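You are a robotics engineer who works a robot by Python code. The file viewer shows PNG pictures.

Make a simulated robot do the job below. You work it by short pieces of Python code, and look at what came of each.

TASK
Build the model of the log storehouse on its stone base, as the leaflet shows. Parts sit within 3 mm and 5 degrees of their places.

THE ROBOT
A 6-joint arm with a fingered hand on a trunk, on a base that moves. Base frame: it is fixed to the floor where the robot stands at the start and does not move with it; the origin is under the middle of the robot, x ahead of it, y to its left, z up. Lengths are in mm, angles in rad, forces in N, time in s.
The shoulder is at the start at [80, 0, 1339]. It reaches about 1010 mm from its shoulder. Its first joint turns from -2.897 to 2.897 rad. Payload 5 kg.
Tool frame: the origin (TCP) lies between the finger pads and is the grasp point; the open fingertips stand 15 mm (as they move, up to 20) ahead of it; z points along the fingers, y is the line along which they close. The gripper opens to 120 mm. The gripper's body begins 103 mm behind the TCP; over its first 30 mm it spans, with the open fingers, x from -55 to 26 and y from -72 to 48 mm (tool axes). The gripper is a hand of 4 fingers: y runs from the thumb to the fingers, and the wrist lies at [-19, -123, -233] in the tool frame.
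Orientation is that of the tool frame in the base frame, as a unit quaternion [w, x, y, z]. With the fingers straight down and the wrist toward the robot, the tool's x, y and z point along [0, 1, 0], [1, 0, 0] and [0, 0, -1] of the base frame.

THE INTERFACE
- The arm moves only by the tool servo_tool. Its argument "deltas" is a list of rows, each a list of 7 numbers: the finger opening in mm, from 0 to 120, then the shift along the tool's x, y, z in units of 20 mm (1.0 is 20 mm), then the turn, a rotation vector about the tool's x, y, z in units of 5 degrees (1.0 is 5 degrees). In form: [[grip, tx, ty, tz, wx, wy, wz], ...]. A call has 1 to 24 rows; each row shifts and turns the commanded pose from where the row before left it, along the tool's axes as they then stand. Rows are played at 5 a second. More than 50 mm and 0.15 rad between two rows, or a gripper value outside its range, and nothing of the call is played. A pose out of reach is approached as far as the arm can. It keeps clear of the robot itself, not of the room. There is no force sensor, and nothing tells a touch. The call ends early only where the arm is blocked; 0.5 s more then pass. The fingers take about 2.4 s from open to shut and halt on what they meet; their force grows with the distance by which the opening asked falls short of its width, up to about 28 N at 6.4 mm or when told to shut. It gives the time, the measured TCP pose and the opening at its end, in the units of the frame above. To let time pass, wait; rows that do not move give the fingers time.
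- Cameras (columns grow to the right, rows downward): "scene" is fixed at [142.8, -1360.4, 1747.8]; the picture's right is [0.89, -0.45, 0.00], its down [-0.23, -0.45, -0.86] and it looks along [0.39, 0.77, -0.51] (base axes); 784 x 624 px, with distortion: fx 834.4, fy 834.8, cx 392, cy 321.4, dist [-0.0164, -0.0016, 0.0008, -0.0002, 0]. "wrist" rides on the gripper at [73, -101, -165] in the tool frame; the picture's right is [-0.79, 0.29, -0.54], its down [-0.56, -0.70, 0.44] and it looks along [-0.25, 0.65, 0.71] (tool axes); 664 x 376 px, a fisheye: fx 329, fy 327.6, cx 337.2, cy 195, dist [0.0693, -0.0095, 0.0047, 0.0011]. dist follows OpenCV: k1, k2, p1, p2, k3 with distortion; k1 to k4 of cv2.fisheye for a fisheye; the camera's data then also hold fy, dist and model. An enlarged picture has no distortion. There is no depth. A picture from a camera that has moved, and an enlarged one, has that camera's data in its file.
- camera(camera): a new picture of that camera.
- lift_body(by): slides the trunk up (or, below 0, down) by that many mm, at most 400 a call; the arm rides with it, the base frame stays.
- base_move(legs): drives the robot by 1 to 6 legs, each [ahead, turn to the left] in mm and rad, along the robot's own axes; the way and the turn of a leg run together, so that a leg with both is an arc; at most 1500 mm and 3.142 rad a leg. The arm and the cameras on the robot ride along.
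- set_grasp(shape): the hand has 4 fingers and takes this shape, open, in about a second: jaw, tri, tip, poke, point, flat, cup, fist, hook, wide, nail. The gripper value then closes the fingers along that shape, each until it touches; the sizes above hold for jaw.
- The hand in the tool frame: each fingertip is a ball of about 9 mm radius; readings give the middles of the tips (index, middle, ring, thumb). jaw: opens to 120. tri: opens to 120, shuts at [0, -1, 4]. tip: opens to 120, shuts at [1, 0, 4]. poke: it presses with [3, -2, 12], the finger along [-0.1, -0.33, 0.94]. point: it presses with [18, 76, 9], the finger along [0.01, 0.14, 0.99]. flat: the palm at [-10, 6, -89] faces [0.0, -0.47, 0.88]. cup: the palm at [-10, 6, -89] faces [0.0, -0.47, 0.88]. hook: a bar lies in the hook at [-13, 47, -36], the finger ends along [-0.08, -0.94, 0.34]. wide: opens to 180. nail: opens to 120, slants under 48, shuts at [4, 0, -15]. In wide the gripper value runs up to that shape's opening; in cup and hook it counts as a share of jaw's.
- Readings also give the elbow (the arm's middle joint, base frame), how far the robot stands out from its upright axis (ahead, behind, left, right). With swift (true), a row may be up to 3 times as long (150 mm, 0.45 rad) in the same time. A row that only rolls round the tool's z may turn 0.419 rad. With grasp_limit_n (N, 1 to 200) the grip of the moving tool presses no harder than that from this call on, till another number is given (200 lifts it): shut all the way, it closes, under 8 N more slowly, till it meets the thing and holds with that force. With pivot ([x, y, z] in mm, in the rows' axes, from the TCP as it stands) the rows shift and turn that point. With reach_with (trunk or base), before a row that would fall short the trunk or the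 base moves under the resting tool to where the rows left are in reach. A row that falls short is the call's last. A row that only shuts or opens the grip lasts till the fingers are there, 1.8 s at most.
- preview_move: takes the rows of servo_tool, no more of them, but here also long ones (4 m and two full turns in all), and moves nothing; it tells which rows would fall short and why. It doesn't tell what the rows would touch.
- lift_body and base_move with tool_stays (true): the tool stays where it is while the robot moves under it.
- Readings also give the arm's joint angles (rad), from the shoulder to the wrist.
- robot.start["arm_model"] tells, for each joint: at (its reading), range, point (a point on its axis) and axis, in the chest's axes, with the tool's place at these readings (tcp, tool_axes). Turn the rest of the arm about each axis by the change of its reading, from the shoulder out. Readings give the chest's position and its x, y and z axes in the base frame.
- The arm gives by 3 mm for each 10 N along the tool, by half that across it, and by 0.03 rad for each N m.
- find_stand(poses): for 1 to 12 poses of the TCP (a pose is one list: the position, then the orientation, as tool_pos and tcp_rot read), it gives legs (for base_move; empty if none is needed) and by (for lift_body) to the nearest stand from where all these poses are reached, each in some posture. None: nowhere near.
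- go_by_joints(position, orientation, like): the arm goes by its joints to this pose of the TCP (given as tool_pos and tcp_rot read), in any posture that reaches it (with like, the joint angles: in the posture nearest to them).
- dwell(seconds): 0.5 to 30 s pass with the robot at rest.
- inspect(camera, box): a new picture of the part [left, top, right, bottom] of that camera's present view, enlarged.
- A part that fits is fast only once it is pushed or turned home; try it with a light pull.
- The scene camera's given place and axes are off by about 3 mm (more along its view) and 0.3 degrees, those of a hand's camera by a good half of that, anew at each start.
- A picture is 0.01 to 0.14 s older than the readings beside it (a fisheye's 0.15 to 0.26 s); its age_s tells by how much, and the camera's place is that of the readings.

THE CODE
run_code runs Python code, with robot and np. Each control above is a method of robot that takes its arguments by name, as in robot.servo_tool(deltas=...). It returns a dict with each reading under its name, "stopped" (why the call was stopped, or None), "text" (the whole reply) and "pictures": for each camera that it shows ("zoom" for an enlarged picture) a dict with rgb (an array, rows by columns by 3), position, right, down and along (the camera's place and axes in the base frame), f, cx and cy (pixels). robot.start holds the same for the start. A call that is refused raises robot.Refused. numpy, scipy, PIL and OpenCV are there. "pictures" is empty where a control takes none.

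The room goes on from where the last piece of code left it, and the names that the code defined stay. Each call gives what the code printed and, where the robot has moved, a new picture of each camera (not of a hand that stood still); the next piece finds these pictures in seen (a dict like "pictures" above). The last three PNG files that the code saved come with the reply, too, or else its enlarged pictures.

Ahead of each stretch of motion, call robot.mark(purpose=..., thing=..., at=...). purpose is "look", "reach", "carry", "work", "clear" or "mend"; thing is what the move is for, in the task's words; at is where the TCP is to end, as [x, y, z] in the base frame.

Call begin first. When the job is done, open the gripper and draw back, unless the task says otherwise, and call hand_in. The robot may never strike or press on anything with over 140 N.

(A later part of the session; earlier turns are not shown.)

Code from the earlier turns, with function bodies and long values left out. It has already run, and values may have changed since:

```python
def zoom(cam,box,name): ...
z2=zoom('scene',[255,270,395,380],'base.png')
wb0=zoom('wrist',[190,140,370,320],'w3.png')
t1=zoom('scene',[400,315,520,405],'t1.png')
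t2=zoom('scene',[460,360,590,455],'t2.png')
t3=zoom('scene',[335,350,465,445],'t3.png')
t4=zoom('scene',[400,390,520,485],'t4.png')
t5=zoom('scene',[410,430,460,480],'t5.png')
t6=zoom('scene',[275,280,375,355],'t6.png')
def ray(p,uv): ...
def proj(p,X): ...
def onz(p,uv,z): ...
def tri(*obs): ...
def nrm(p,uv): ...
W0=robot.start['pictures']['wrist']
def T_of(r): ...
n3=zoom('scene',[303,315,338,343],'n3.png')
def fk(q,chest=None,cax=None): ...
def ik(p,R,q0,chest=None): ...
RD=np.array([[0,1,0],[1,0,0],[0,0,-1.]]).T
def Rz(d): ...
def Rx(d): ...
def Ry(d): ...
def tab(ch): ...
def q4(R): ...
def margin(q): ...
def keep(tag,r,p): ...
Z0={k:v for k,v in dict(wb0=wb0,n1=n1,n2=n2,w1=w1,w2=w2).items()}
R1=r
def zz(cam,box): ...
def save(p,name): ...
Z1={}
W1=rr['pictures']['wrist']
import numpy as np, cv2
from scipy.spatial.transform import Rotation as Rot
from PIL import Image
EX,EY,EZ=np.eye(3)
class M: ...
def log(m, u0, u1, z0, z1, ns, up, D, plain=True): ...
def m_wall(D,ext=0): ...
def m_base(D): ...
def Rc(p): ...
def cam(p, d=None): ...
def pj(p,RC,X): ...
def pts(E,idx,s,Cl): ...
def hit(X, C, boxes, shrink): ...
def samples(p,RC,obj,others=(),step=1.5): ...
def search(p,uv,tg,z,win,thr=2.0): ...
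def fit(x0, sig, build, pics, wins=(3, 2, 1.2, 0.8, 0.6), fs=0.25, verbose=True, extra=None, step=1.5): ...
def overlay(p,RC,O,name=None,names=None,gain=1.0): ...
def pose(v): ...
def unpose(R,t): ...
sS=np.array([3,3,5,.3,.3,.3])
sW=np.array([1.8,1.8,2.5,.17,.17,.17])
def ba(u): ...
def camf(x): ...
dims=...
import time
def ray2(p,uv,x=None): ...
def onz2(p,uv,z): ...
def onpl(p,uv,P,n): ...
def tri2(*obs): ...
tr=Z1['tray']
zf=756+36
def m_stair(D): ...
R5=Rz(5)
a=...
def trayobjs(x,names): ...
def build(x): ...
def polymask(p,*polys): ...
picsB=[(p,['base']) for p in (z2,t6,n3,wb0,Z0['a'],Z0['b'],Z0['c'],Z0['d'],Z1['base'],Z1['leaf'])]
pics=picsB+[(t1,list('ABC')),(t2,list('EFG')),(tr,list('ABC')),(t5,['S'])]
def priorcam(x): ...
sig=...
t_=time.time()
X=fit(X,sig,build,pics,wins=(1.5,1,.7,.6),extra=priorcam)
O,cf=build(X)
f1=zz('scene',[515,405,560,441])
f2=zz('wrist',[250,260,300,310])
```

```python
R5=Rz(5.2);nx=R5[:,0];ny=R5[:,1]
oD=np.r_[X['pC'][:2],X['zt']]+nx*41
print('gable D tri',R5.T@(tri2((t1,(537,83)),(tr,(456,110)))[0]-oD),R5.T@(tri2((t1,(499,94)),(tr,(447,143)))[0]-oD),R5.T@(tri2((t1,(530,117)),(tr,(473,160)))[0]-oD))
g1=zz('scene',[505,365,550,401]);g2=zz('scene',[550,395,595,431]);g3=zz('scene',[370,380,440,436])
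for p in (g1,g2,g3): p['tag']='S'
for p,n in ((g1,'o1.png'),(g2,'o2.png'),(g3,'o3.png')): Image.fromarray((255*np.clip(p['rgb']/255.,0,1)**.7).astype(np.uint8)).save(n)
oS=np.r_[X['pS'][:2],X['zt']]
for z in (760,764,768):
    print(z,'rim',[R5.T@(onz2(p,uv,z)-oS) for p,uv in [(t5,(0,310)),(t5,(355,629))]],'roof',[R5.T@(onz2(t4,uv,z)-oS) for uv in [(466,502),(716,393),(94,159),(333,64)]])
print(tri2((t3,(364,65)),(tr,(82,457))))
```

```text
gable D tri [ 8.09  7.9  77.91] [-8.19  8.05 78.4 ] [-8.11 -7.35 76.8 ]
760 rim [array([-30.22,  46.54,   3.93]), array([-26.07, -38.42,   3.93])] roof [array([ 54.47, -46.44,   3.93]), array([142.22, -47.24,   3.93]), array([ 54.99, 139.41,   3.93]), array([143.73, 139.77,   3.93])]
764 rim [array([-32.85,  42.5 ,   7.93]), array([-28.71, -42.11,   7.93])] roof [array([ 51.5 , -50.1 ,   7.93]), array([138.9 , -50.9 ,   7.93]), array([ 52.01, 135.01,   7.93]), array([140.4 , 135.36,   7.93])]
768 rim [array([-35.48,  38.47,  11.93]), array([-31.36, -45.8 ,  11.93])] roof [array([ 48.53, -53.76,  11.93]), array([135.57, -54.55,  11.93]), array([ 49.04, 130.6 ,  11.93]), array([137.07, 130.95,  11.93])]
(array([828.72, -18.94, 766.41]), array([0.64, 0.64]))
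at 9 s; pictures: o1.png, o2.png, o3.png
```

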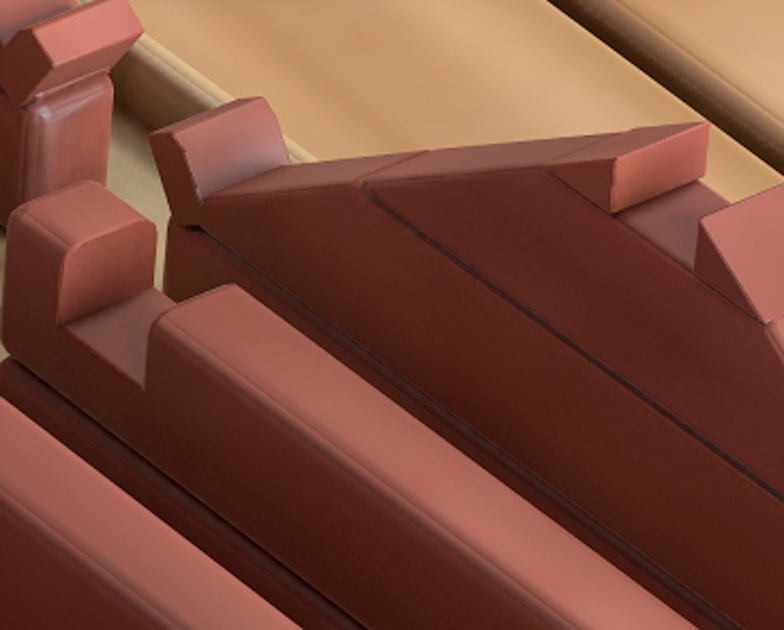

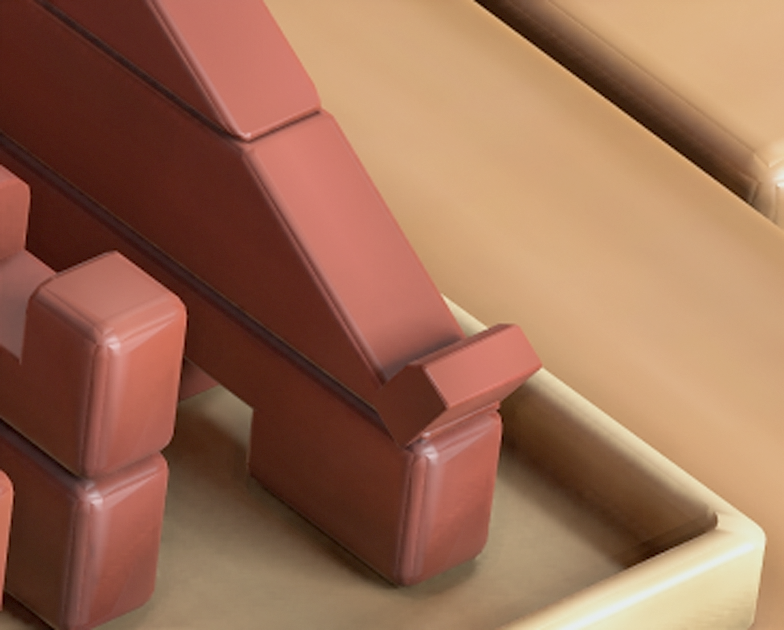

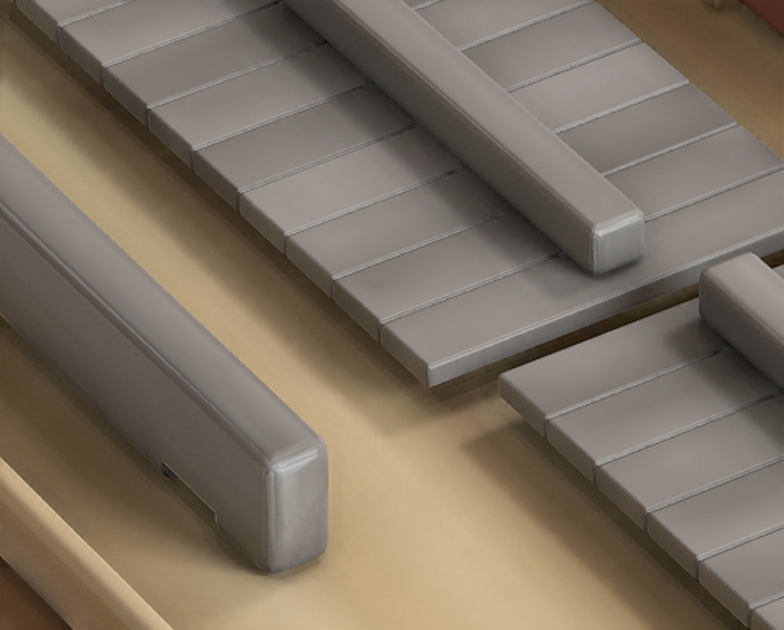

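```python
from scipy.spatial.transform import Slerp
CMD=list(T_of(R1)); GRIP=120.; LAST=R1; LOG=[]
def rows_for(wps,grip=None,vmax=45.,wmax=0.14,nmin=2,start=None,g0=None,ease=True,gfrac=1.0):
    """smooth path through waypoints [(p,R),...]; corners are blended"""
    p0,R0=start or CMD;P=[np.array(p0,float)]+[np.array(w[0],float) for w in wps];Rs=[R0]+[w[1] for w in wps]
    c=[max(np.linalg.norm(P[i+1]-P[i])/vmax,Rot.from_matrix(Rs[i].T@Rs[i+1]).magnitude()/wmax,1e-3) for i in range(len(wps))]
    T=np.r_[0,np.cumsum(c)];sl=Slerp(T,Rot.from_matrix(Rs));P=np.array(P)
    n=max(nmin,int(np.ceil(T[-1]+(1.6 if ease else 0))))
    w=np.ones(n)
    if ease and n>=4: w[0]=.55;w[-1]=.3;w[-2]=.7
    elif ease and n>=2: w[-1]=.5
    ts=np.clip(np.cumsum(w)/w.sum()*T[-1],0,T[-1])
    out=[];pp,RR=np.array(p0,float),R0;ga=GRIP if g0 is None else g0;gb=ga if grip is None else grip
    for k,t in enumerate(ts):
        p=np.array([np.interp(t,T,P[:,j]) for j in range(3)]);R=sl(t).as_matrix()
        out.append([float(ga+(gb-ga)*min(1,(k+1)/(n*gfrac))),*(RR.T@(p-pp)/20).tolist(),*(np.degrees(Rot.from_matrix(RR.T@R).as_rotvec())/5).tolist()]);pp,RR=p,R
    return out
def apply_rows(rows,st):
    p,R=st
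    for r_ in rows:
        p=p+R@np.array(r_[1:4])*20;R=R@Rot.from_rotvec(np.radians(np.array(r_[4:7])*5)).as_matrix()
    return [p,R]
def report(r):
    p,R=T_of(r)
    print('t',r['time_s'],'stopped',r['stopped'],'pos',p,'err',p-CMD[0],'rot err deg',np.degrees(Rot.from_matrix(R@CMD[1].T).as_rotvec()),'w',r['gripper_width'],'tips',r['fingertips'],'q',r['joint angles'],'chest',r['chest position'])
def play(rows,**kw):
    global CMD,GRIP,LAST
    for i in range(0,len(rows),24):
        r=robot.servo_tool(deltas=rows[i:i+24],**kw);CMD=apply_rows(rows[i:i+24],CMD);GRIP=rows[i:i+24][-1][0];LAST=r
        LOG.append(({k:v for k,v in r.items() if k!='pictures'},[CMD[0].copy(),CMD[1].copy()]))
        if r['stopped']: print(r['text']);break
    report(r);return r
def go(wps,grip=None,kw={},**k): return play(rows_for(wps,grip,**k),**kw)
Rs_,ts_=pose([*X['pS'][:2],X['zt'],95.2])
gS=ts_+Rs_@np.array([18-12.5,0,22.]);RS=Rz(5.2)@RD
print(gS)
rows=rows_for([(gS+[0,0,45],RS)],48.)
print(len(rows),robot.preview_move(deltas=rows)['text'])
robot.mark(purpose='reach',thing='stairs',at=gS.tolist())
r=robot.set_grasp(shape='tip');print(r['text'])
r=play(rows);print(r['text'])
```

```text
[ 729.23 -350.11  778.07]
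13 every row is in reach
fingertips at the last pose, as now bent (base frame): [[796.0, -335.0, 820.0], [799.0, -357.0, 819.0], [801.0, -379.0, 824.0], [660.0, -355.0, 822.0]]
time_s: 9.7
tool_pos: [798.6, 29.4, 1142.2]
tcp_rot: [0.0, 0.717, 0.697, 0.0]
gripper_width: 113.2
shape: tip
fingertips: [[1.8, 67.8, 2.9], [-11.3, -3.9, -50.1], [-33.6, -8.1, -62.5], [-0.1, -70.0, 2.1]]
joint angles: [-0.417, 0.403, 0.0, 2.215, -0.272, -2.004, 0.225]
elbow: [486.1, -61.2, 1101.3]
trunk travel left (down, up): [-739.0, 101.0]
robot x, y, heading: [227.0, -132.9, -0.024]
stands out: [647.0, 296.0, 338.0, 338.0]
chest position: [226.1, -134.7, 1460.6]
chest axes: [[0.9996, -0.0274, 0.0], [0.0274, 0.9996, -0.0001], [0.0, 0.0001, 1.0]]
t 12.9 stopped None pos [ 730.6 -348.1  823.2] err [1.37 2.01 0.13] rot err deg [ 0.42 -0.22 -0.09] w 45.5 tips [[0.0, 29.1, 4.5], [-10.8, -3.5, -57.0], [-33.1, -8.9, -66.6], [-0.6, -31.7, 3.0]] q [0.648, 0.014, 0.0, 1.676, 0.464, -1.229, -0.819] chest [226.2, -135.0, 1460.6]
time_s: 12.9
tool_pos: [730.6, -348.1, 823.2]
tcp_rot: [-0.001, 0.675, 0.738, 0.004]
gripper_width: 45.5
shape: tip
fingertips: [[0.0, 29.1, 4.5], [-10.8, -3.5, -57.0], [-33.1, -8.9, -66.6], [-0.6, -31.7, 3.0]]
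joint angles: [0.648, 0.014, 0.0, 1.676, 0.464, -1.229, -0.819]
elbow: [339.6, -163.2, 1052.5]
joints allow a turn about the tool's z of: [2.618, -2.094]
trunk travel left (down, up): [-739.0, 101.0]
robot x, y, heading: [227.0, -132.9, -0.024]
stands out: [567.0, 296.0, 338.0, 338.0]
chest position: [226.2, -135.0, 1460.6]
chest axes: [[0.9996, -0.0273, -0.0001], [0.0273, 0.9996, 0.0001], [0.0001, -0.0001, 1.0]]
at 13 s; pictures: scene, wrist
```

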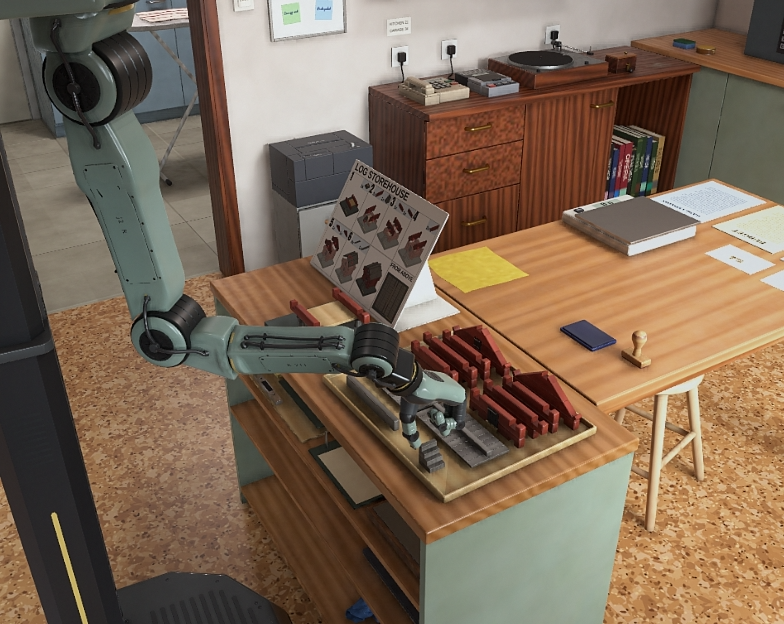

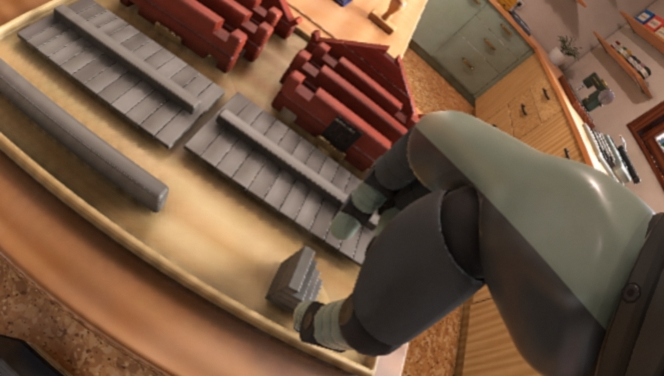

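```python
def wz(box,tag):
    p=zz('wrist',box);p['tag']=tag;return p
def sz(box):
    p=zz('scene',box);p['tag']='S';return p
R2=LAST
Z2=dict(stair=wz([250,230,350,330],'W2'),walls=wz([265,25,415,175],'W2'),roof2=wz([180,85,360,265],'W2'),roof1=wz([70,20,230,160],'W2'),ridge=wz([60,110,180,230],'W2'),walls1=wz([170,0,300,90],'W2'))
hs=sz([390,385,490,480])
def tipsoverlay(p,r,name,im=None):
    im=p['rgb'].copy() if im is None else im;pp,RR=T_of(r)
    uv,z=pj(p,camf(X)(p),pp+np.array(r['fingertips'])@RR.T)
    for a,b in zip(uv,z): cv2.circle(im,(int(a[0]*16),int(a[1]*16)),int(16*9*p['f']/b),(255,0,0),1,cv2.LINE_AA,4)
    Image.fromarray(im).save(name)
tipsoverlay(hs,R2,'o1.png')
O,cf=build(X)
tipsoverlay(Z2['stair'],R2,'o2.png',overlay(Z2['stair'],cf(Z2['stair']),O));overlay(Z2['walls'],cf(Z2['walls']),O,'o3.png');
```

```text
at 13 s; pictures: o1.png, o2.png, o3.png
```

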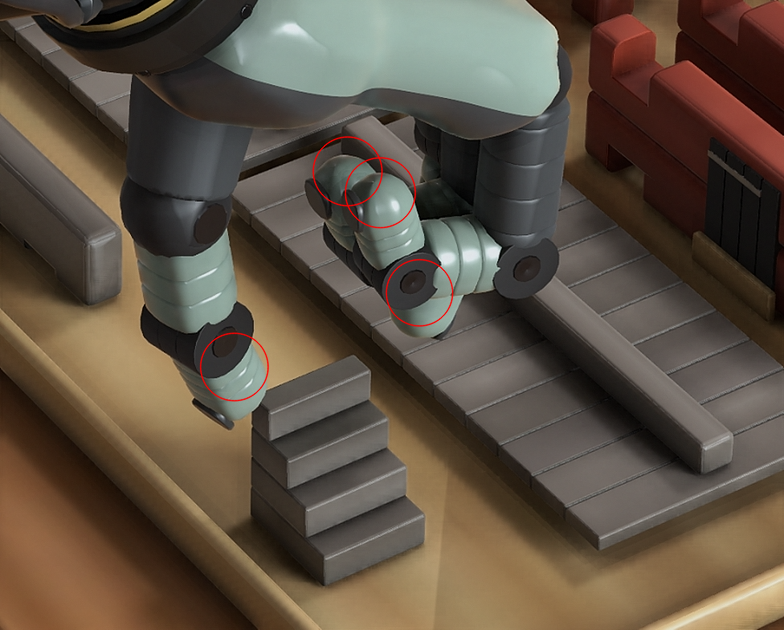

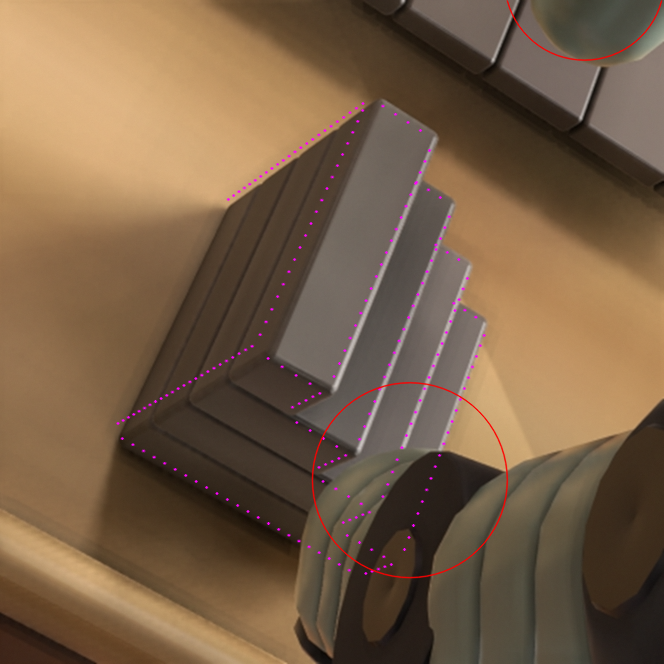

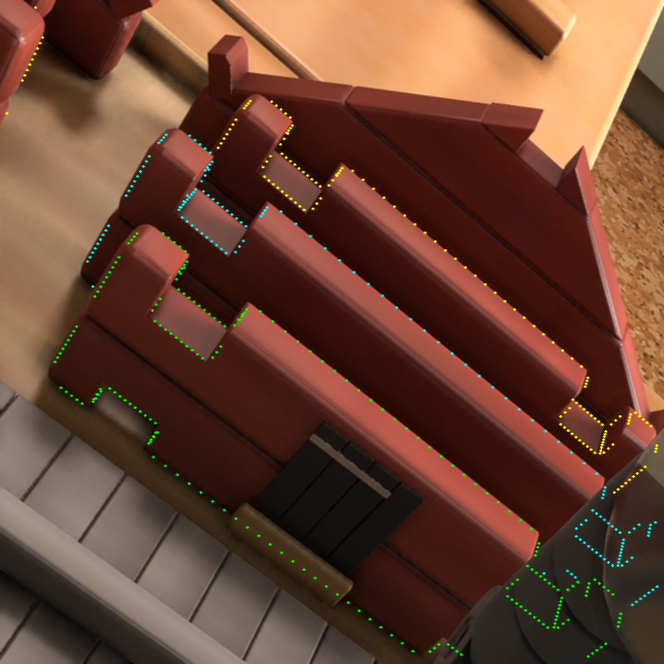

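```python
oH=np.r_[X['pG'][:2],X['zt']]+nx*41
for p,uvs in [(g1,[(152,133),(168,131),(197,200),(175,222),(362,183),(549,168),(614,157),(612,212),(698,219),(695,268)]),(g2,[(383,388),(418,363),(445,402),(401,445),(246,141),(253,407),(250,472),(402,586)])]:
    for uv in uvs: print(uv,R5.T@(onpl(p,uv,oH-nx*8,nx)-oH))
print('roof')
for nm,p,uvs in [('r1',t3,[(152,140),(364,65),(662,324),(442,406)]),('r2',t4,[(94,159),(333,64),(716,393),(466,502)])]:
    P=np.array([onz2(p,uv,766.3) for uv in uvs]);c=P.mean(0);print(nm,c,(P-c)@R5)
    if nm=='r1': c1=c
    else: c2=c
print('batten',[R5.T@(onz2(g3,uv,766.3)-c1) for uv in [(594,277),(643,258)]]);b=onz2(g3,(594,277),766.3);print(R5.T@(onpl(g3,(594,228),b,ny)-c1))
a=onz2(g3,(270,578),756);b=onz2(g3,(328,555),756);c=onz2(t3,(68,238),756);print('ridge',a,b,c,R5.T@(b-a),R5.T@(c-a))
for uv in [(272,462),(217,540),(215,512),(162,462),(162,478)]: print(R5.T@(onpl(g3,uv,a,nx)-a))
save(Z2['roof1'],'o1.png');save(Z2['ridge'],'o2.png');save(Z2['roof2'],'o3.png')
```

```text
(152, 133) [-8.   93.95 33.38]
(168, 131) [-8.   90.87 35.45]
(197, 200) [-8.   84.14 28.3 ]
(175, 222) [-8.   88.06 22.53]
(362, 183) [-8.   53.08 48.8 ]
(549, 168) [-8.   19.23 70.48]
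(614, 157) [-8.    7.91 78.62]
(612, 212) [-8.    7.27 70.62]
(698, 219) [-8.   -7.88 78.28]
(695, 268) [-8.   -8.27 71.09]
(383, 388) [ -8.   -84.63  28.5 ]
(418, 363) [ -8.   -89.73  35.57]
(445, 402) [ -8.   -94.87  32.92]
(401, 445) [ -8.   -88.72  22.41]
(246, 141) [ -8.   -57.18  48.95]
(253, 407) [ -8.   -63.72  12.2 ]
(250, 472) [ -8.   -64.55   2.62]
(402, 586) [ -8.   -91.86   2.71]
roof
r1 [ 793.6  -115.27  766.3 ] [[-43.95  92.65   0.  ]
 [ 44.51  92.9    0.  ]
 [ 42.78 -93.74   0.  ]
 [-43.34 -91.81   0.  ]]
r2 [ 819.61 -307.22  766.3 ] [[-43.59  92.45   0.  ]
 [ 44.6   92.8    0.  ]
 [ 43.09 -93.02   0.  ]
 [-44.1  -92.23  -0.  ]]
batten [array([ -4.33, -85.69,   0.  ]), array([  6.15, -85.72,   0.  ])]
[ -4.5  -85.69  10.74]
ridge [ 713.06 -238.7   756.  ] [ 724.78 -237.68  756.  ] [696.28 -54.25 756.  ] [11.76 -0.05  0.  ] [  0.   185.21  -0.  ]
[-0.   -0.87 25.36]
[ 0.   17.05 -3.  ]
[-0.   17.61  2.69]
[-0.   34.88  2.34]
[-0.   34.95 -1.19]
at 13 s; pictures: o1.png, o2.png, o3.png
```

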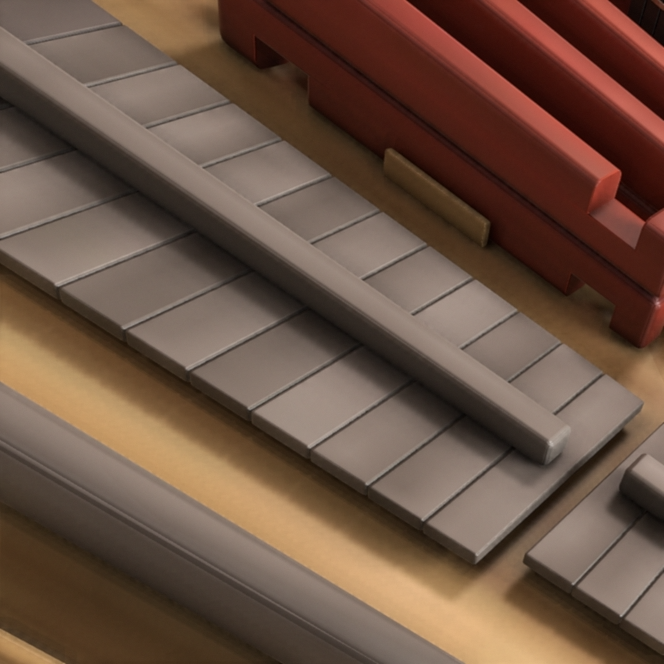

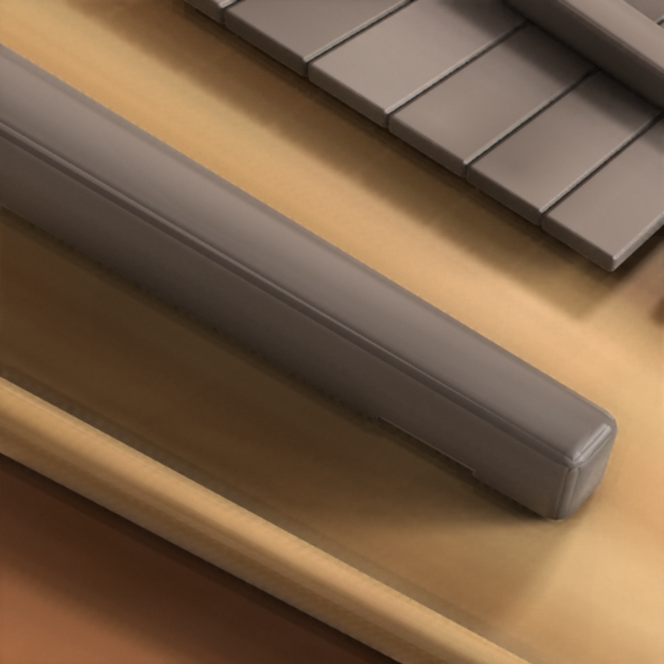

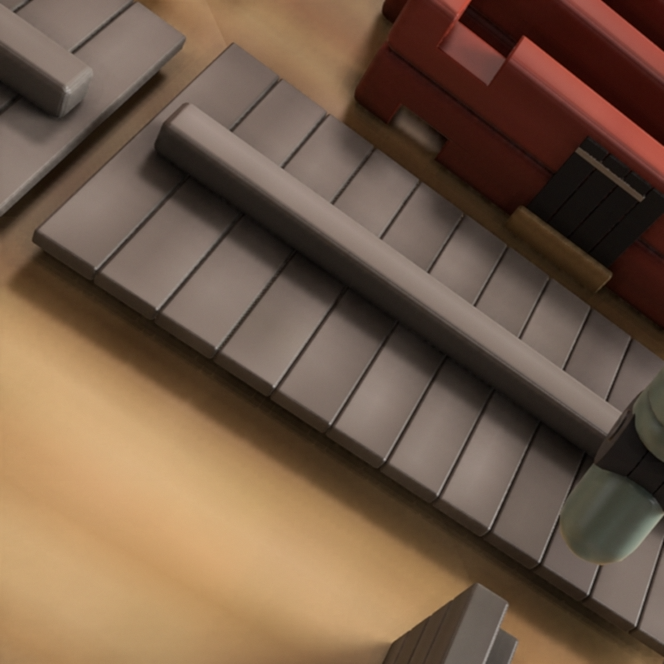

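```python
def m_wall(D,ext=0):
    m=M();L=D['L']/2;p=D['p']/2;h=D['h'];e=ext*D['ov']
    log(m,-L,L+ext*D['ov2'],0,h,[-p,p],-1,D,plain=False)
    log(m,-L,L+e,h,2*h,[-p,p+e],1,D,plain=False)
    if ext:
        for sx in (-1,1): m.edge([sx*D['t']/2,L+6,h],[sx*D['t']/2,L+e-D['re'],h],sx*EX,-EZ,D['r'])
    return m
def m_gable(D):
    m=M();t=D['gt']/2;p=D['p']/2;h=D['h']
    log(m,-D['gL']/2,D['gL']/2,0,h,[-p,p],-1,D,plain=False)
    a=np.radians(D['ga']);y0=D['gy'];z0=D['gz'];yn=D['gn']/2;zt=z0+(y0-yn)*np.tan(a);zf=D['gf']
    for k in range(14):
        za=h+(zf-h)*k/14;zb=h+(zf-h)*(k+1)/14;yy=y0-(zb-z0)/np.tan(a);m.solid([-t,-yy,za-2],[t,yy,zb+1])
    for sy in (-1,1):
        m.solid([-t,min(sy*yn,sy*(yn+5)),zf-2],[t,max(sy*yn,sy*(yn+5)),zf+5.5])
        n=np.array([0,sy*np.sin(a),np.cos(a)]);dn=np.array([0,sy*np.cos(a),-np.sin(a)])
        A=np.array([0,sy*y0,z0]);B=np.array([0,sy*yn,zt]);S1=A+n*D['gh'];S2=S1+dn*D['gw'];S3=S2-n*12
        m.solid([-t,min(sy*(y0+2),sy*(y0+7)),h],[t,max(sy*(y0+2),sy*(y0+7)),z0+5])
        for sx in (-1,1):
            o=sx*t*EX
            m.edge(A+o,B+o,sx*EX,n);m.edge(B+o,np.array([0,sy*yn,zf])+o,sx*EX,-sy*EY)
            m.edge(A+o,S1+o,sx*EX,-dn);m.edge(S1+o,S2+o,sx*EX,n);m.edge(S2+o,S3+o,sx*EX,dn)
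        o=t*EX
        m.edge(B-o,B+o,n,-sy*EY);m.edge(S1-o,S1+o,n,-dn);m.edge(S2-o,S2+o,n,dn)
        m.edge([-t,sy*yn,zf],[t,sy*yn,zf],EZ,-sy*EY,0,1)
    for sx in (-1,1): m.edge([sx*t,-yn,zf],[sx*t,yn,zf],sx*EX,EZ)
    return m
def m_roof(D):
    # origin: middle of the boards' top face
    m=M();w=D['rw']/2;L=D['rL']/2
    m.box([-w,-L,-D['rt']],[w,L,0],0.0)
    m.box([-D['bw']/2,-D['bL']/2,-1],[D['bw']/2,D['bL']/2,D['bh']],D['br'],skip=[(2,0)])
    for k in range(1,12):
        y=-L+2*L*k/12
    return m
def m_ridge(D):
    m=M();d=dict(t=D['qt'],r=D['qr'],re=D['qr'],nw=D['qw'],nd=D['qd']);p=(D['p']+D['ov'])/2
    log(m,-D['qL']/2,D['qL']/2,0,D['qh'],[-p,p],-1,d)
    return m
X.update(ov2=4.,gt=16.,gL=181.,ga=33.2,gy=84.4,gz=28.3,gn=15.6,gf=70.8,gh=9.,gw=5.,rw=88.,rL=185.5,rt=5.,bw=12.,bL=175.,bh=12.,br=2.,zr=10.3,qt=14.,qr=2.5,qw=17.5,qd=4.,qL=185.5,qh=28.)
X['pD']=np.r_[oD[:2],5.2];X['pH']=np.r_[oH[:2],5.2];X['p1']=np.r_[c1[:2],5.2];X['p2']=np.r_[c2[:2],5.2];X['pQ']=np.r_[(a+nx*6+ny*92.3)[:2],5.2]
MODEL={}
def model(k,x):
    return m_wall(x) if k in 'ACEG' else m_wall(x,1) if k in 'BF' else m_gable(x) if k in 'DH' else m_stair(x) if k=='S' else m_roof(x) if k in '12' else m_ridge(x)
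def traypose(k,x):
    v=x['p'+k];return pose([v[0],v[1],x['zt']+(x['zr'] if k in '12' else 0),v[2]+(180 if k=='F' else 0)])
def trayobjs(x,names):
    c={};O={}
    for k in names:
        kk={'C':'A','E':'A','G':'A','F':'B','H':'D','2':'1'}.get(k,k)
        if kk not in c: c[kk]=model(kk,x)
        O[k]=(c[kk],*traypose(k,x))
    return O
def build(x): return {'base':(m_base(x),*pose(x['base'])),**trayobjs(x,'ABCEFGSDH12Q')},camf(x)
polymask(Z2['walls'],[(664,420),(470,600),(440,664),(664,664)]);polymask(Z2['stair'],[(664,390),(500,440),(380,440),(310,480),(280,664),(664,664)],[(520,0),(540,75),(664,75),(664,0)]);polymask(Z2['roof2'],[(664,360),(610,420),(550,510),(580,570),(664,560)])
X['dW1']=np.zeros(6);X['dW2']=np.zeros(6)
sV=np.array([.25,.25,.25,.04,.04,.04])
def priorcam(x): return np.r_[x['dS']/(sS*1.3),x['dW']/sW,x['dW0']/np.array([1,1,1,.1,.1,.1]),np.concatenate([x[k]/sV for k in x if k.startswith('dW') and k not in('dW','dW0')])]
pics=picsB+[(t1,list('ABCD')),(t2,list('EFGH')),(tr,list('ABCD1')),(t5,['S']),(t3,list('1Q')),(t4,list('2')),(g1,['H']),(g2,['H']),(g3,list('12Q')),(f1,['F']),(f2,['B']),(Z2['stair'],['S']),(Z2['walls'],list('EFGH')),(Z2['roof2'],list('2E')),(Z2['roof1'],list('1A')),(Z2['ridge'],['Q']),(Z2['walls1'],list('ABCD'))]
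dims2=dict(ov=1,ov2=1,sw=1,sd=1,st=1,gt=.5,gL=2,ga=.5,gy=1,gz=1,gn=1,gf=1,gh=1,gw=1,rw=1,rL=1,rt=1,bw=1,bL=2,bh=1,br=.5,zr=1,qt=1,qr=.5,qw=1,qd=1,qL=2,qh=2,t=.3,r=.3,re=.3,nw=.3,nd=.3,L=.5,h=.3,zs=.5)
sig=dict(base=[5,5,5,1],dS=sS*10,dW=sW*10,dW0=[10,10,10,1,1,1],dW1=sV*10,dW2=sV*10,zt=3,**{'p'+k:[3,3,1] for k in 'ABCEFGSDH12Q'},**dims2)
t_=time.time();X=fit(X,sig,build,pics,wins=(2,1.2,.8,.6),extra=priorcam,step=2.5);print(time.time()-t_)
O,cf=build(X)
overlay(Z2['walls'],cf(Z2['walls']),O,'o1.png',gain=1.3);overlay(t3,cf(t3),O,'o2.png',gain=1.3);overlay(Z2['stair'],cf(Z2['stair']),O,'o3.png',gain=1.3);
```

```text
base [753.88 162.27 767.94   4.54] +- [0.85 0.77 1.52 0.05]
  dS [-2.31 -0.49 -9.32 -0.14 -0.09  0.35] +- [1.48 1.39 1.09 0.01 0.05 0.03]
  dW [1.21 1.57 0.93 0.1  0.07 0.09] +- [1.04 0.96 1.25 0.04 0.04 0.05]
  dW0 [ 0.1  -0.8   0.35 -0.14  0.11 -0.09] +- [0.31 0.44 0.28 0.04 0.04 0.03]
  dW1 [-0.01  0.1  -0.03  0.01  0.02 -0.06] +- [0.22 0.22 0.21 0.03 0.03 0.03]
  dW2 [ 0.03 -0.02  0.02  0.02 -0.03  0.08] +- [0.21 0.22 0.21 0.03 0.03 0.03]
  zt 755.95 +- [1.52]
  pA [ 874.41 -106.97    5.26] +- [0.78 0.75 0.06]
  pB [ 916.12 -113.21    5.2 ] +- [0.78 0.75 0.06]
  pC [956.03 -99.57   5.22] +- [0.78 0.75 0.06]
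  pE [ 893.55 -315.96    5.22] +- [0.77 0.75 0.06]
  pF [ 933.4  -302.36    5.25] +- [0.77 0.75 0.06]
  pG [ 975.15 -308.49    5.24] +- [0.77 0.75 0.07]
  pS [ 729.59 -355.81   95.48] +- [0.77 0.77 0.09]
  pD [996.91 -95.59   5.17] +- [0.78 0.75 0.06]
  pH [1016.08 -304.73    5.17] +- [0.77 0.75 0.06]
  p1 [ 793.75 -114.42    5.23] +- [0.78 0.76 0.06]
  p2 [ 819.87 -306.76    4.75] +- [0.77 0.76 0.06]
  pQ [ 710.3  -146.97    5.2 ] +- [0.77 0.8  0.07]
  ov 24.99 +- [0.05]
  ov2 2.99 +- [0.08]
  sw 33.25 +- [0.04]
  sd 35.22 +- [0.07]
  st 41.95 +- [0.08]
  gt 15.61 +- [0.05]
  gL 183.97 +- [0.11]
  ga 33.66 +- [0.05]
  gy 83.94 +- [0.05]
  gz 27.81 +- [0.07]
  gn 15.59 +- [0.06]
  gf 70.18 +- [0.07]
  gh 9.95 +- [0.07]
  gw 7.1 +- [0.04]
  rw 87.34 +- [0.07]
  rL 185.24 +- [0.1]
  rt 4.8 +- [0.08]
  bw 12.07 +- [0.25]
  bL 175.39 +- [0.25]
  bh 10.99 +- [0.15]
  br 1.89 +- [0.4]
  zr 10.81 +- [0.09]
  qt 13.73 +- [0.21]
  qr 3.27 +- [0.27]
  qw 17.5 +- [1.]
  qd 4.65 +- [0.21]
  qL 185.9 +- [0.36]
  qh 28.78 +- [0.35]
  t 15.62 +- [0.02]
  r 3.36 +- [0.05]
  re 3.37 +- [0.08]
  nw 17.21 +- [0.02]
  nd 11.44 +- [0.03]
  L 153.75 +- [0.06]
  h 23.77 +- [0.02]
  zs 25.71 +- [0.03]
  res: S/base:492:0.10 S/base:441:0.08 S/base:140:0.05 W0/base:510:0.10 W0/base:174:0.13 W0/base:182:0.06 W0/base:170:0.05 W0/base:290:0.05 W1/base:516:0.20 W1/base:99:0.15 S/A:145:0.07 S/B:113:0.06 S/C:101:0.04 S/D:193:0.16 S/E:150:0.07 S/F:109:0.06 S/G:100:0.04 S/H:201:0.14 W1/A:91:0.19 W1/B:104:0.12 W1/C:145:0.17 W1/D:221:0.36 W1/1:54:0.09 S/S:176:0.15 S/1:168:0.09 S/Q:64:0.05 S/2:173:0.08 S/H:108:0.10 S/H:76:0.10 S/1:93:0.10 S/2:39:0.14 S/Q:25:0.05 S/F:57:0.07 W1/B:86:0.11 W2/S:103:0.13 W2/E:102:0.09 W2/F:67:0.09 W2/G:85:0.11 W2/H:141:0.20 W2/2:114:0.08 W2/E:78:0.13 W2/1:127:0.10 W2/A:95:0.10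 W2/Q:36:0.05 W2/A:77:0.04 W2/B:57:0.05 W2/C:44:0.06 W2/D:61:0.17
33.02928876876831
at 13 s; pictures: o1.png, o2.png, o3.png
```

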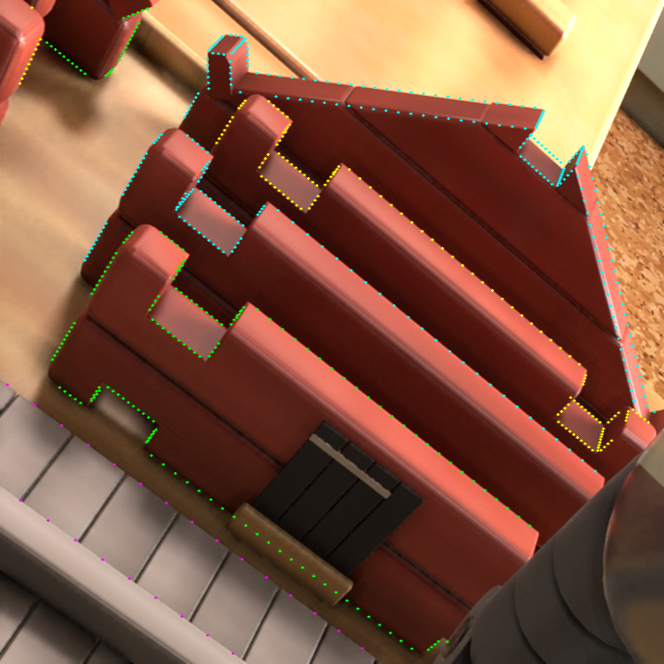

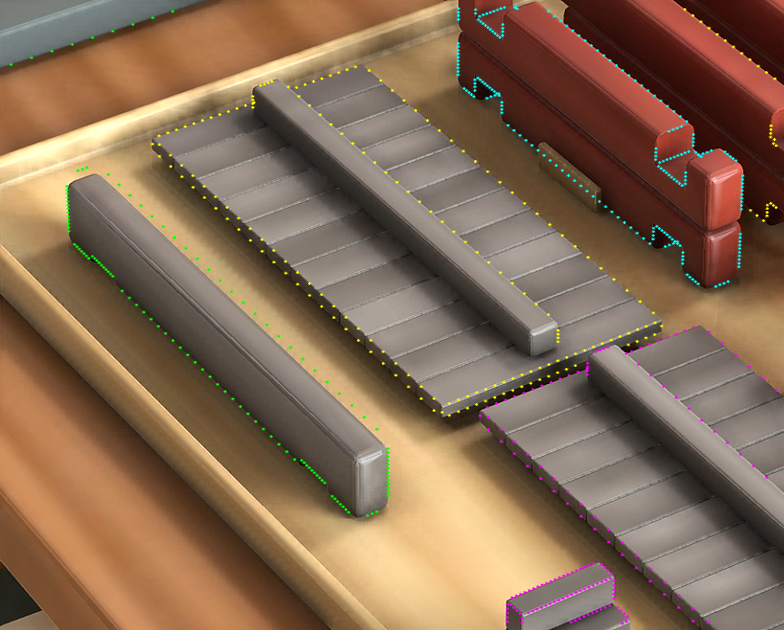

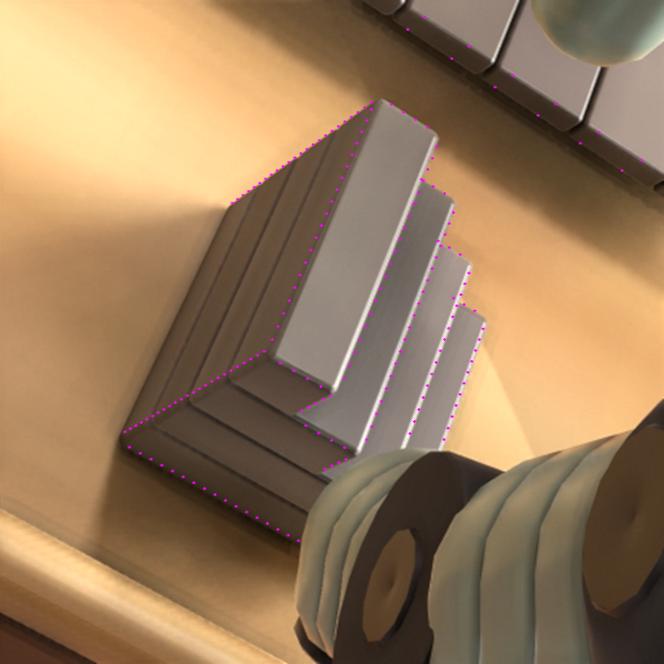

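```python
CT=[]
def addct(r,p): CT.append(Rc(p)@T_of(r)[1])
addct(robot.start,W0);addct(R1,W1);addct(R2,R2['pictures']['wrist'])
RCT=Rot.from_matrix(CT).mean().as_matrix();print(np.round(RCT,4).tolist(),[np.degrees(Rot.from_matrix(c@RCT.T).magnitude()) for c in CT])
def meas(r=None):
    r=r or LAST
    p=r.get('pictures',{}).get('wrist') or robot.camera(camera='wrist')['pictures']['wrist']
    return [np.array(r['tool_pos'],float),Rc(p).T@RCT]
def report(r):
    p,R=meas(r)
    print('t',r['time_s'],'stopped',r['stopped'],'pos',p,'err',p-CMD[0],'rot err deg',np.degrees(Rot.from_matrix(R@CMD[1].T).as_rotvec()),'w',r['gripper_width'],'tips',r['fingertips'],'q',r['joint angles'],'chest',r['chest position'])
def rebase():
    global CMD
    CMD=meas()
Rs_,ts_=pose([*X['pS'][:2],X['zt'],95.3])
gS=ts_+Rs_@np.array([18-10.5,0,30.]);RS=Rz(5.3)@RD
rebase()
robot.mark(purpose='reach',thing='stairs',at=gS.tolist())
r=go([(gS+[0.8,0,0],RS)],46.,vmax=22)
a=wz([270,210,390,330],'W3');b=sz([400,420,465,480])
O,cf=build(X)
tipsoverlay(a,r,'o1.png',overlay(a,cf(a),O));tipsoverlay(b,r,'o2.png')
```

```text
Traceback (most recent call last):
  File "code27", line 3, in <module>
    addct(robot.start,W0);addct(R1,W1);addct(R2,R2['pictures']['wrist'])
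                                                ~~~~~~~~~~~~~~^^^^^^^^^
KeyError: 'wrist'
at 13 s; pictures: none, as the robot has not moved
```

```python
print(R2['pictures'].keys())
CT=[]
addct(robot.start,W0);addct(R1,W1);addct(R2,Z2['stair'])
RCT=Rot.from_matrix(CT).mean().as_matrix();print(np.round(RCT,4).tolist(),[np.degrees(Rot.from_matrix(c@RCT.T).magnitude()) for c in CT])
def meas(r=None):
    r=r or LAST
    p=robot.camera(camera='wrist')['pictures']['wrist']
    return [np.array(r['tool_pos'],float),Rc(p).T@RCT]
def report(r):
    p,R=meas(r)
    print('t',r['time_s'],'stopped',r['stopped'],'pos',p,'err',p-CMD[0],'rot err deg',np.degrees(Rot.from_matrix(R@CMD[1].T).as_rotvec()),'w',r['gripper_width'],'tips',r['fingertips'],'q',r['joint angles'],'chest',r['chest position'])
def rebase():
    global CMD
    CMD=meas()
Rs_,ts_=pose([*X['pS'][:2],X['zt'],95.3])
gS=ts_+Rs_@np.array([18-10.5,0,30.]);RS=Rz(5.3)@RD
rebase()
robot.mark(purpose='reach',thing='stairs',at=gS.tolist())
r=go([(gS+[0.8,0,0],RS)],46.,vmax=22)
a=wz([270,210,390,330],'W3');b=sz([400,420,465,480])
O,cf=build(X)
tipsoverlay(a,r,'o1.png',overlay(a,cf(a),O));tipsoverlay(b,r,'o2.png')
```

```text
dict_keys([])
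[[-0.7887, 0.2885, -0.5429], [-0.5605, -0.7002, 0.4422], [-0.2525, 0.6531, 0.714]] [np.float64(0.08906374335158045), np.float64(0.1755578824062094), np.float64(0.21268330979961078)]
t 14.0 stopped None pos [ 727.4 -347.9  786.8] err [-2.29  0.44  0.85] rot err deg [-0.18  0.05 -0.04] w 47.6 tips [[0.0, 31.7, 4.9], [-10.6, -5.0, -55.4], [-33.3, -8.2, -64.5], [-0.1, -34.6, 3.1]] q [0.649, 0.016, 0.0, 1.567, 0.475, -1.133, -0.873] chest [226.1, -134.9, 1460.6]
at 14 s; pictures: scene, wrist, o1.png, o2.png
```

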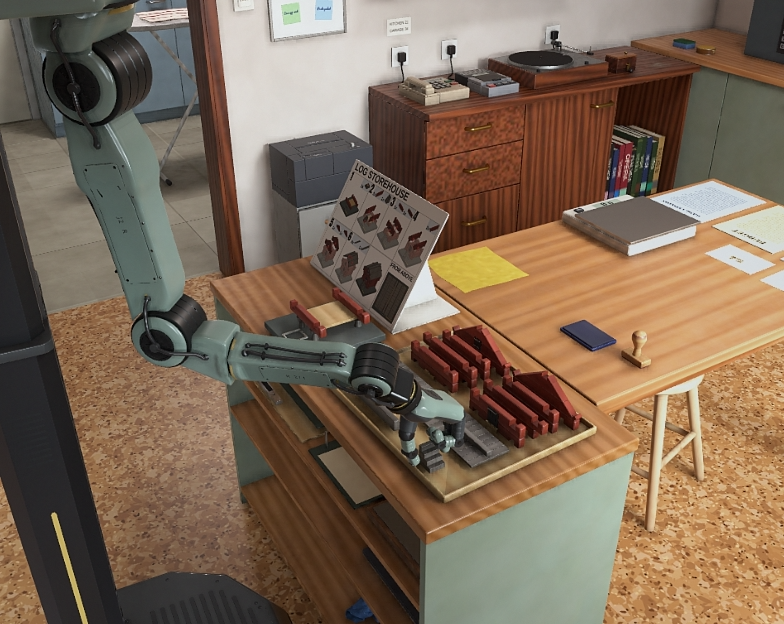

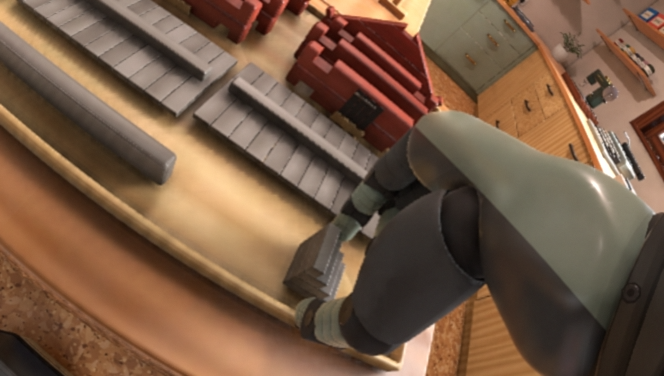

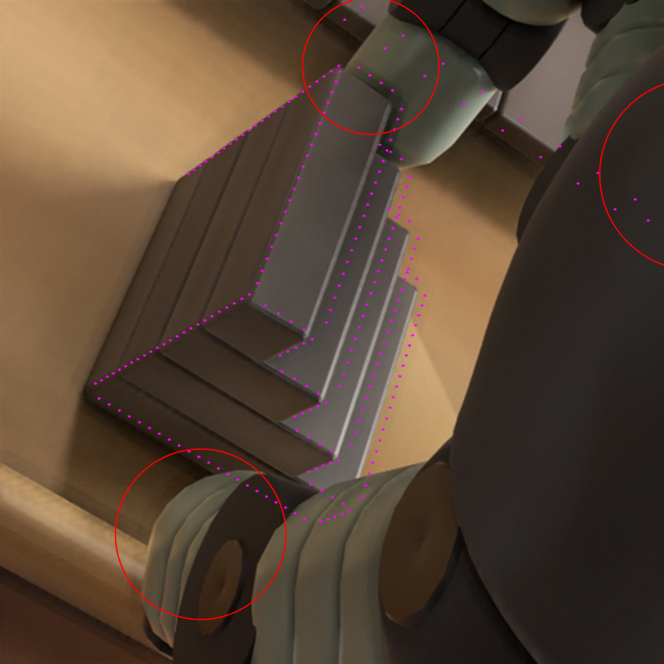

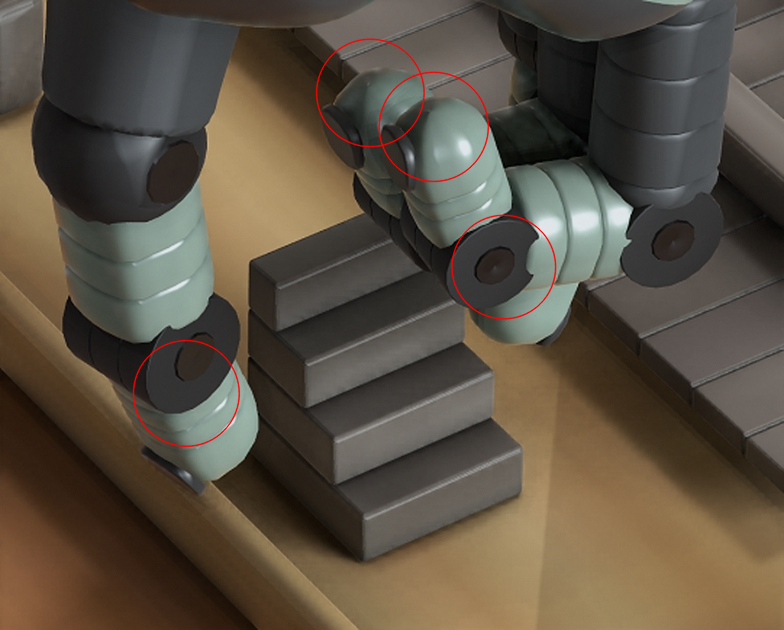

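```python
pm,Rm=meas()
for nm,sa,wa in [('index',(523,300),(425,108)),('thumb',(212,437),(205,595))]:
    Y,e=tri2((b,sa),(a,wa));print(nm,Rm.T@(Y-pm),e,'in stairs',Rs_.T@(Y-ts_))
def viewfit(views,objs,tag,wins=(1.5,1,.6)):
    x0=dict(X);x0['d'+tag]=np.zeros(6)
    y=fit(x0,{'d'+tag:[1,1,1,.2,.2,.2]},lambda x:(objs,camf(x)),views,wins=wins);return y['d'+tag]
Z3=dict(walls=wz([280,10,430,160],'W3'),roof2=wz([190,60,340,210],'W3'),roof1=wz([70,0,240,130],'W3'),stair=a)
polymask(a,[(330,0),(330,70),(400,170),(520,130),(450,440),(300,480),(140,470),(140,664),(664,664),(664,0)])
polymask(Z3['walls'],[(664,430),(520,520),(400,664),(664,664)])
d=viewfit([(Z3['walls'],list('EFGH')),(Z3['roof2'],['2']),(Z3['roof1'],['1']),(a,['S'])],O,'W3');X['dW3']=d
Rcam,Ccam=cam(a,X['dW']);Rcam2,Ccam2=cam(a,X['dW']+d)
print('TCP shift implied',Ccam2+Rcam2.T@Rcam@(pm-Ccam)-pm,np.degrees(Rot.from_matrix(Rcam2.T@Rcam).as_rotvec()))
print('tcp_rot vs cam',np.degrees(Rot.from_matrix(T_of(LAST)[1]@Rm.T).as_rotvec()),'cam in tool',Rm.T@(a['position']-pm))
for r_,p_ in ((robot.start,W0),(R1,W1),(R2,Z2['stair'])):
    Rm_=Rc(p_).T@RCT;print(np.degrees(Rot.from_matrix(T_of(r_)[1]@Rm_.T).as_rotvec()),Rm_.T@(p_['position']-T_of(r_)[0]),T_of(r_)[1].T@(p_['position']-T_of(r_)[0]))
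```

```text
index [-9.15 29.87  4.59] [0.67 0.67] in stairs [ -1.11 -28.41  26.26]
thumb [ -6.39 -35.5    9.29] [2.05 2.05] in stairs [ 1.68 36.96 21.62]
  dW3 [ 1.12 -1.32 -2.37 -0.14  0.04  0.02] +- [0.08 0.1  0.08 0.02 0.02 0.01]
  res: W3/E:144:0.07 W3/F:97:0.07 W3/G:117:0.07 W3/H:158:0.18 W3/2:92:0.05 W3/1:125:0.08 W3/S:184:0.13
TCP shift implied [-0.67  0.06  2.79] [-0.06  0.08 -0.11]
tcp_rot vs cam [-0.07  0.02  0.01] cam in tool [  69.08 -101.43 -163.9 ]
[-0.07 -0.04  0.04] [  72.03 -101.07 -166.04] [  71.9 -100.9 -166.2]
[-0.07  0.13  0.1 ] [  71.95 -102.09 -165.95] [  71.92 -102.33 -165.81]
[ 0.15 -0.07 -0.14] [  71.5  -103.16 -165.2 ] [  71.66 -103.08 -165.18]
at 14 s; pictures: 073_zoom.png, 074_zoom.png, 075_zoom.png
```

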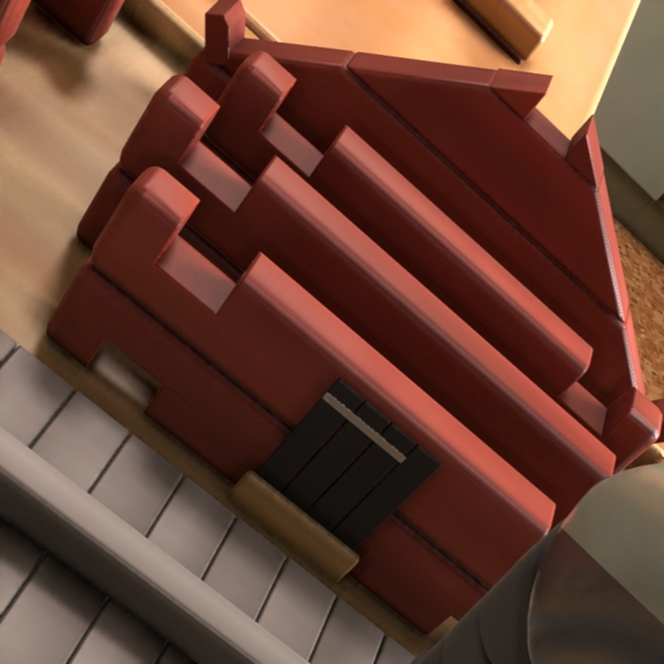

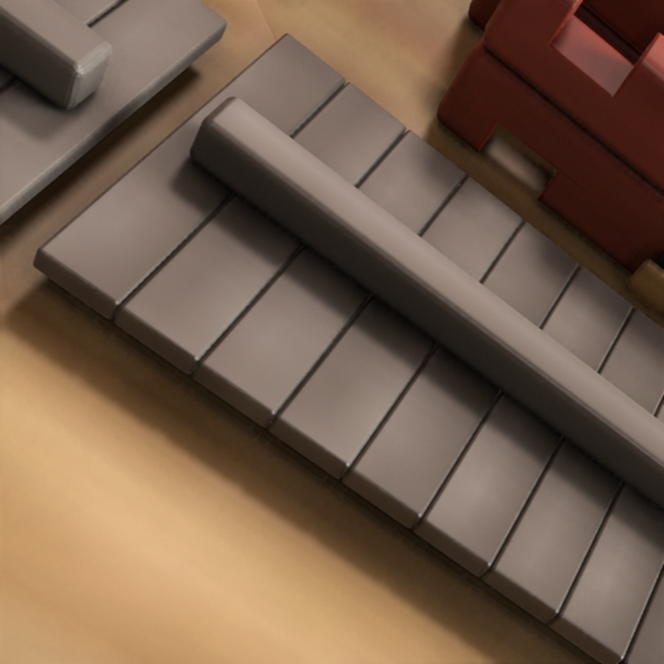

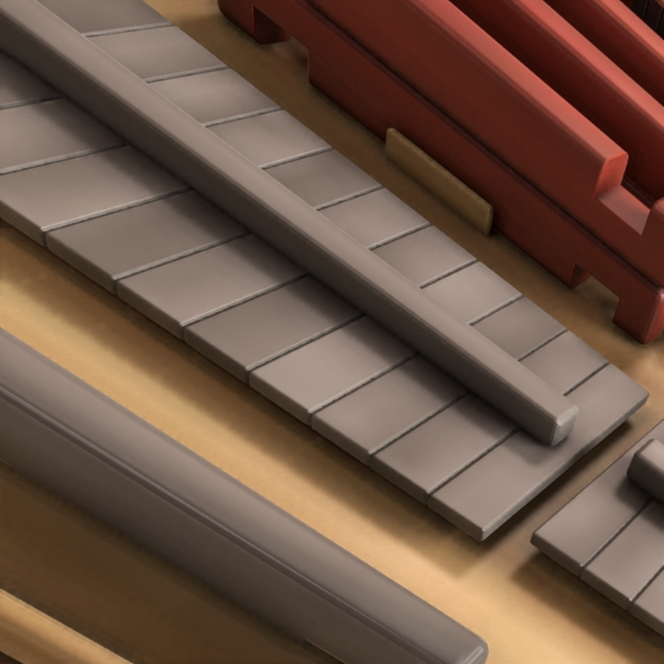

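```python
r=robot.dwell(seconds=0.5);LAST=r;report(r)
pm,Rm=meas()
a=wz([270,210,390,330],'W3');b=sz([400,420,465,480])
Z3=dict(walls=wz([280,10,430,160],'W3'),roof2=wz([190,60,340,210],'W3'),roof1=wz([70,0,240,130],'W3'),stair=a)
polymask(a,[(330,0),(330,70),(400,170),(520,130),(450,440),(300,480),(140,470),(140,664),(664,664),(664,0)])
polymask(Z3['walls'],[(664,430),(520,520),(400,664),(664,664)])
d=viewfit([(Z3['walls'],list('EFGH')),(Z3['roof2'],['2']),(Z3['roof1'],['1']),(a,['S'])],O,'W3');X['dW3']=d
Rcam,Ccam=cam(a,X['dW']);Rcam2,Ccam2=cam(a,X['dW']+d)
print('TCP shift implied',Ccam2+Rcam2.T@Rcam@(pm-Ccam)-pm,np.degrees(Rot.from_matrix(Rcam2.T@Rcam).as_rotvec()))
print('tcp_rot vs cam',np.degrees(Rot.from_matrix(T_of(LAST)[1]@Rm.T).as_rotvec()),'cam in tool',Rm.T@(a['position']-pm))
O,cf=build(X)
tipsoverlay(a,r,'o1.png',overlay(a,cf(a),O));tipsoverlay(b,r,'o2.png')
```

```text
t 14.5 stopped None pos [ 727.3 -348.   787. ] err [-2.39  0.34  1.05] rot err deg [-0.22  0.01 -0.06] w 47.6 tips [[0.0, 31.7, 4.9], [-10.6, -5.0, -55.4], [-33.3, -8.2, -64.5], [-0.1, -34.6, 3.1]] q [0.649, 0.016, 0.0, 1.569, 0.475, -1.133, -0.873] chest [226.1, -134.9, 1460.6]
  dW3 [-0.36 -0.47 -0.51 -0.13  0.09  0.  ] +- [0.08 0.1  0.08 0.02 0.02 0.01]
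  res: W3/E:145:0.09 W3/F:100:0.08 W3/G:115:0.06 W3/H:154:0.19 W3/2:92:0.05 W3/1:124:0.08 W3/S:180:0.16
TCP shift implied [-0.42  0.16  0.39] [-0.1   0.04 -0.11]
tcp_rot vs cam [-0.11  0.13  0.02] cam in tool [  69.12 -101.45 -163.91]
at 15 s; pictures: scene, wrist, o1.png, o2.png
```

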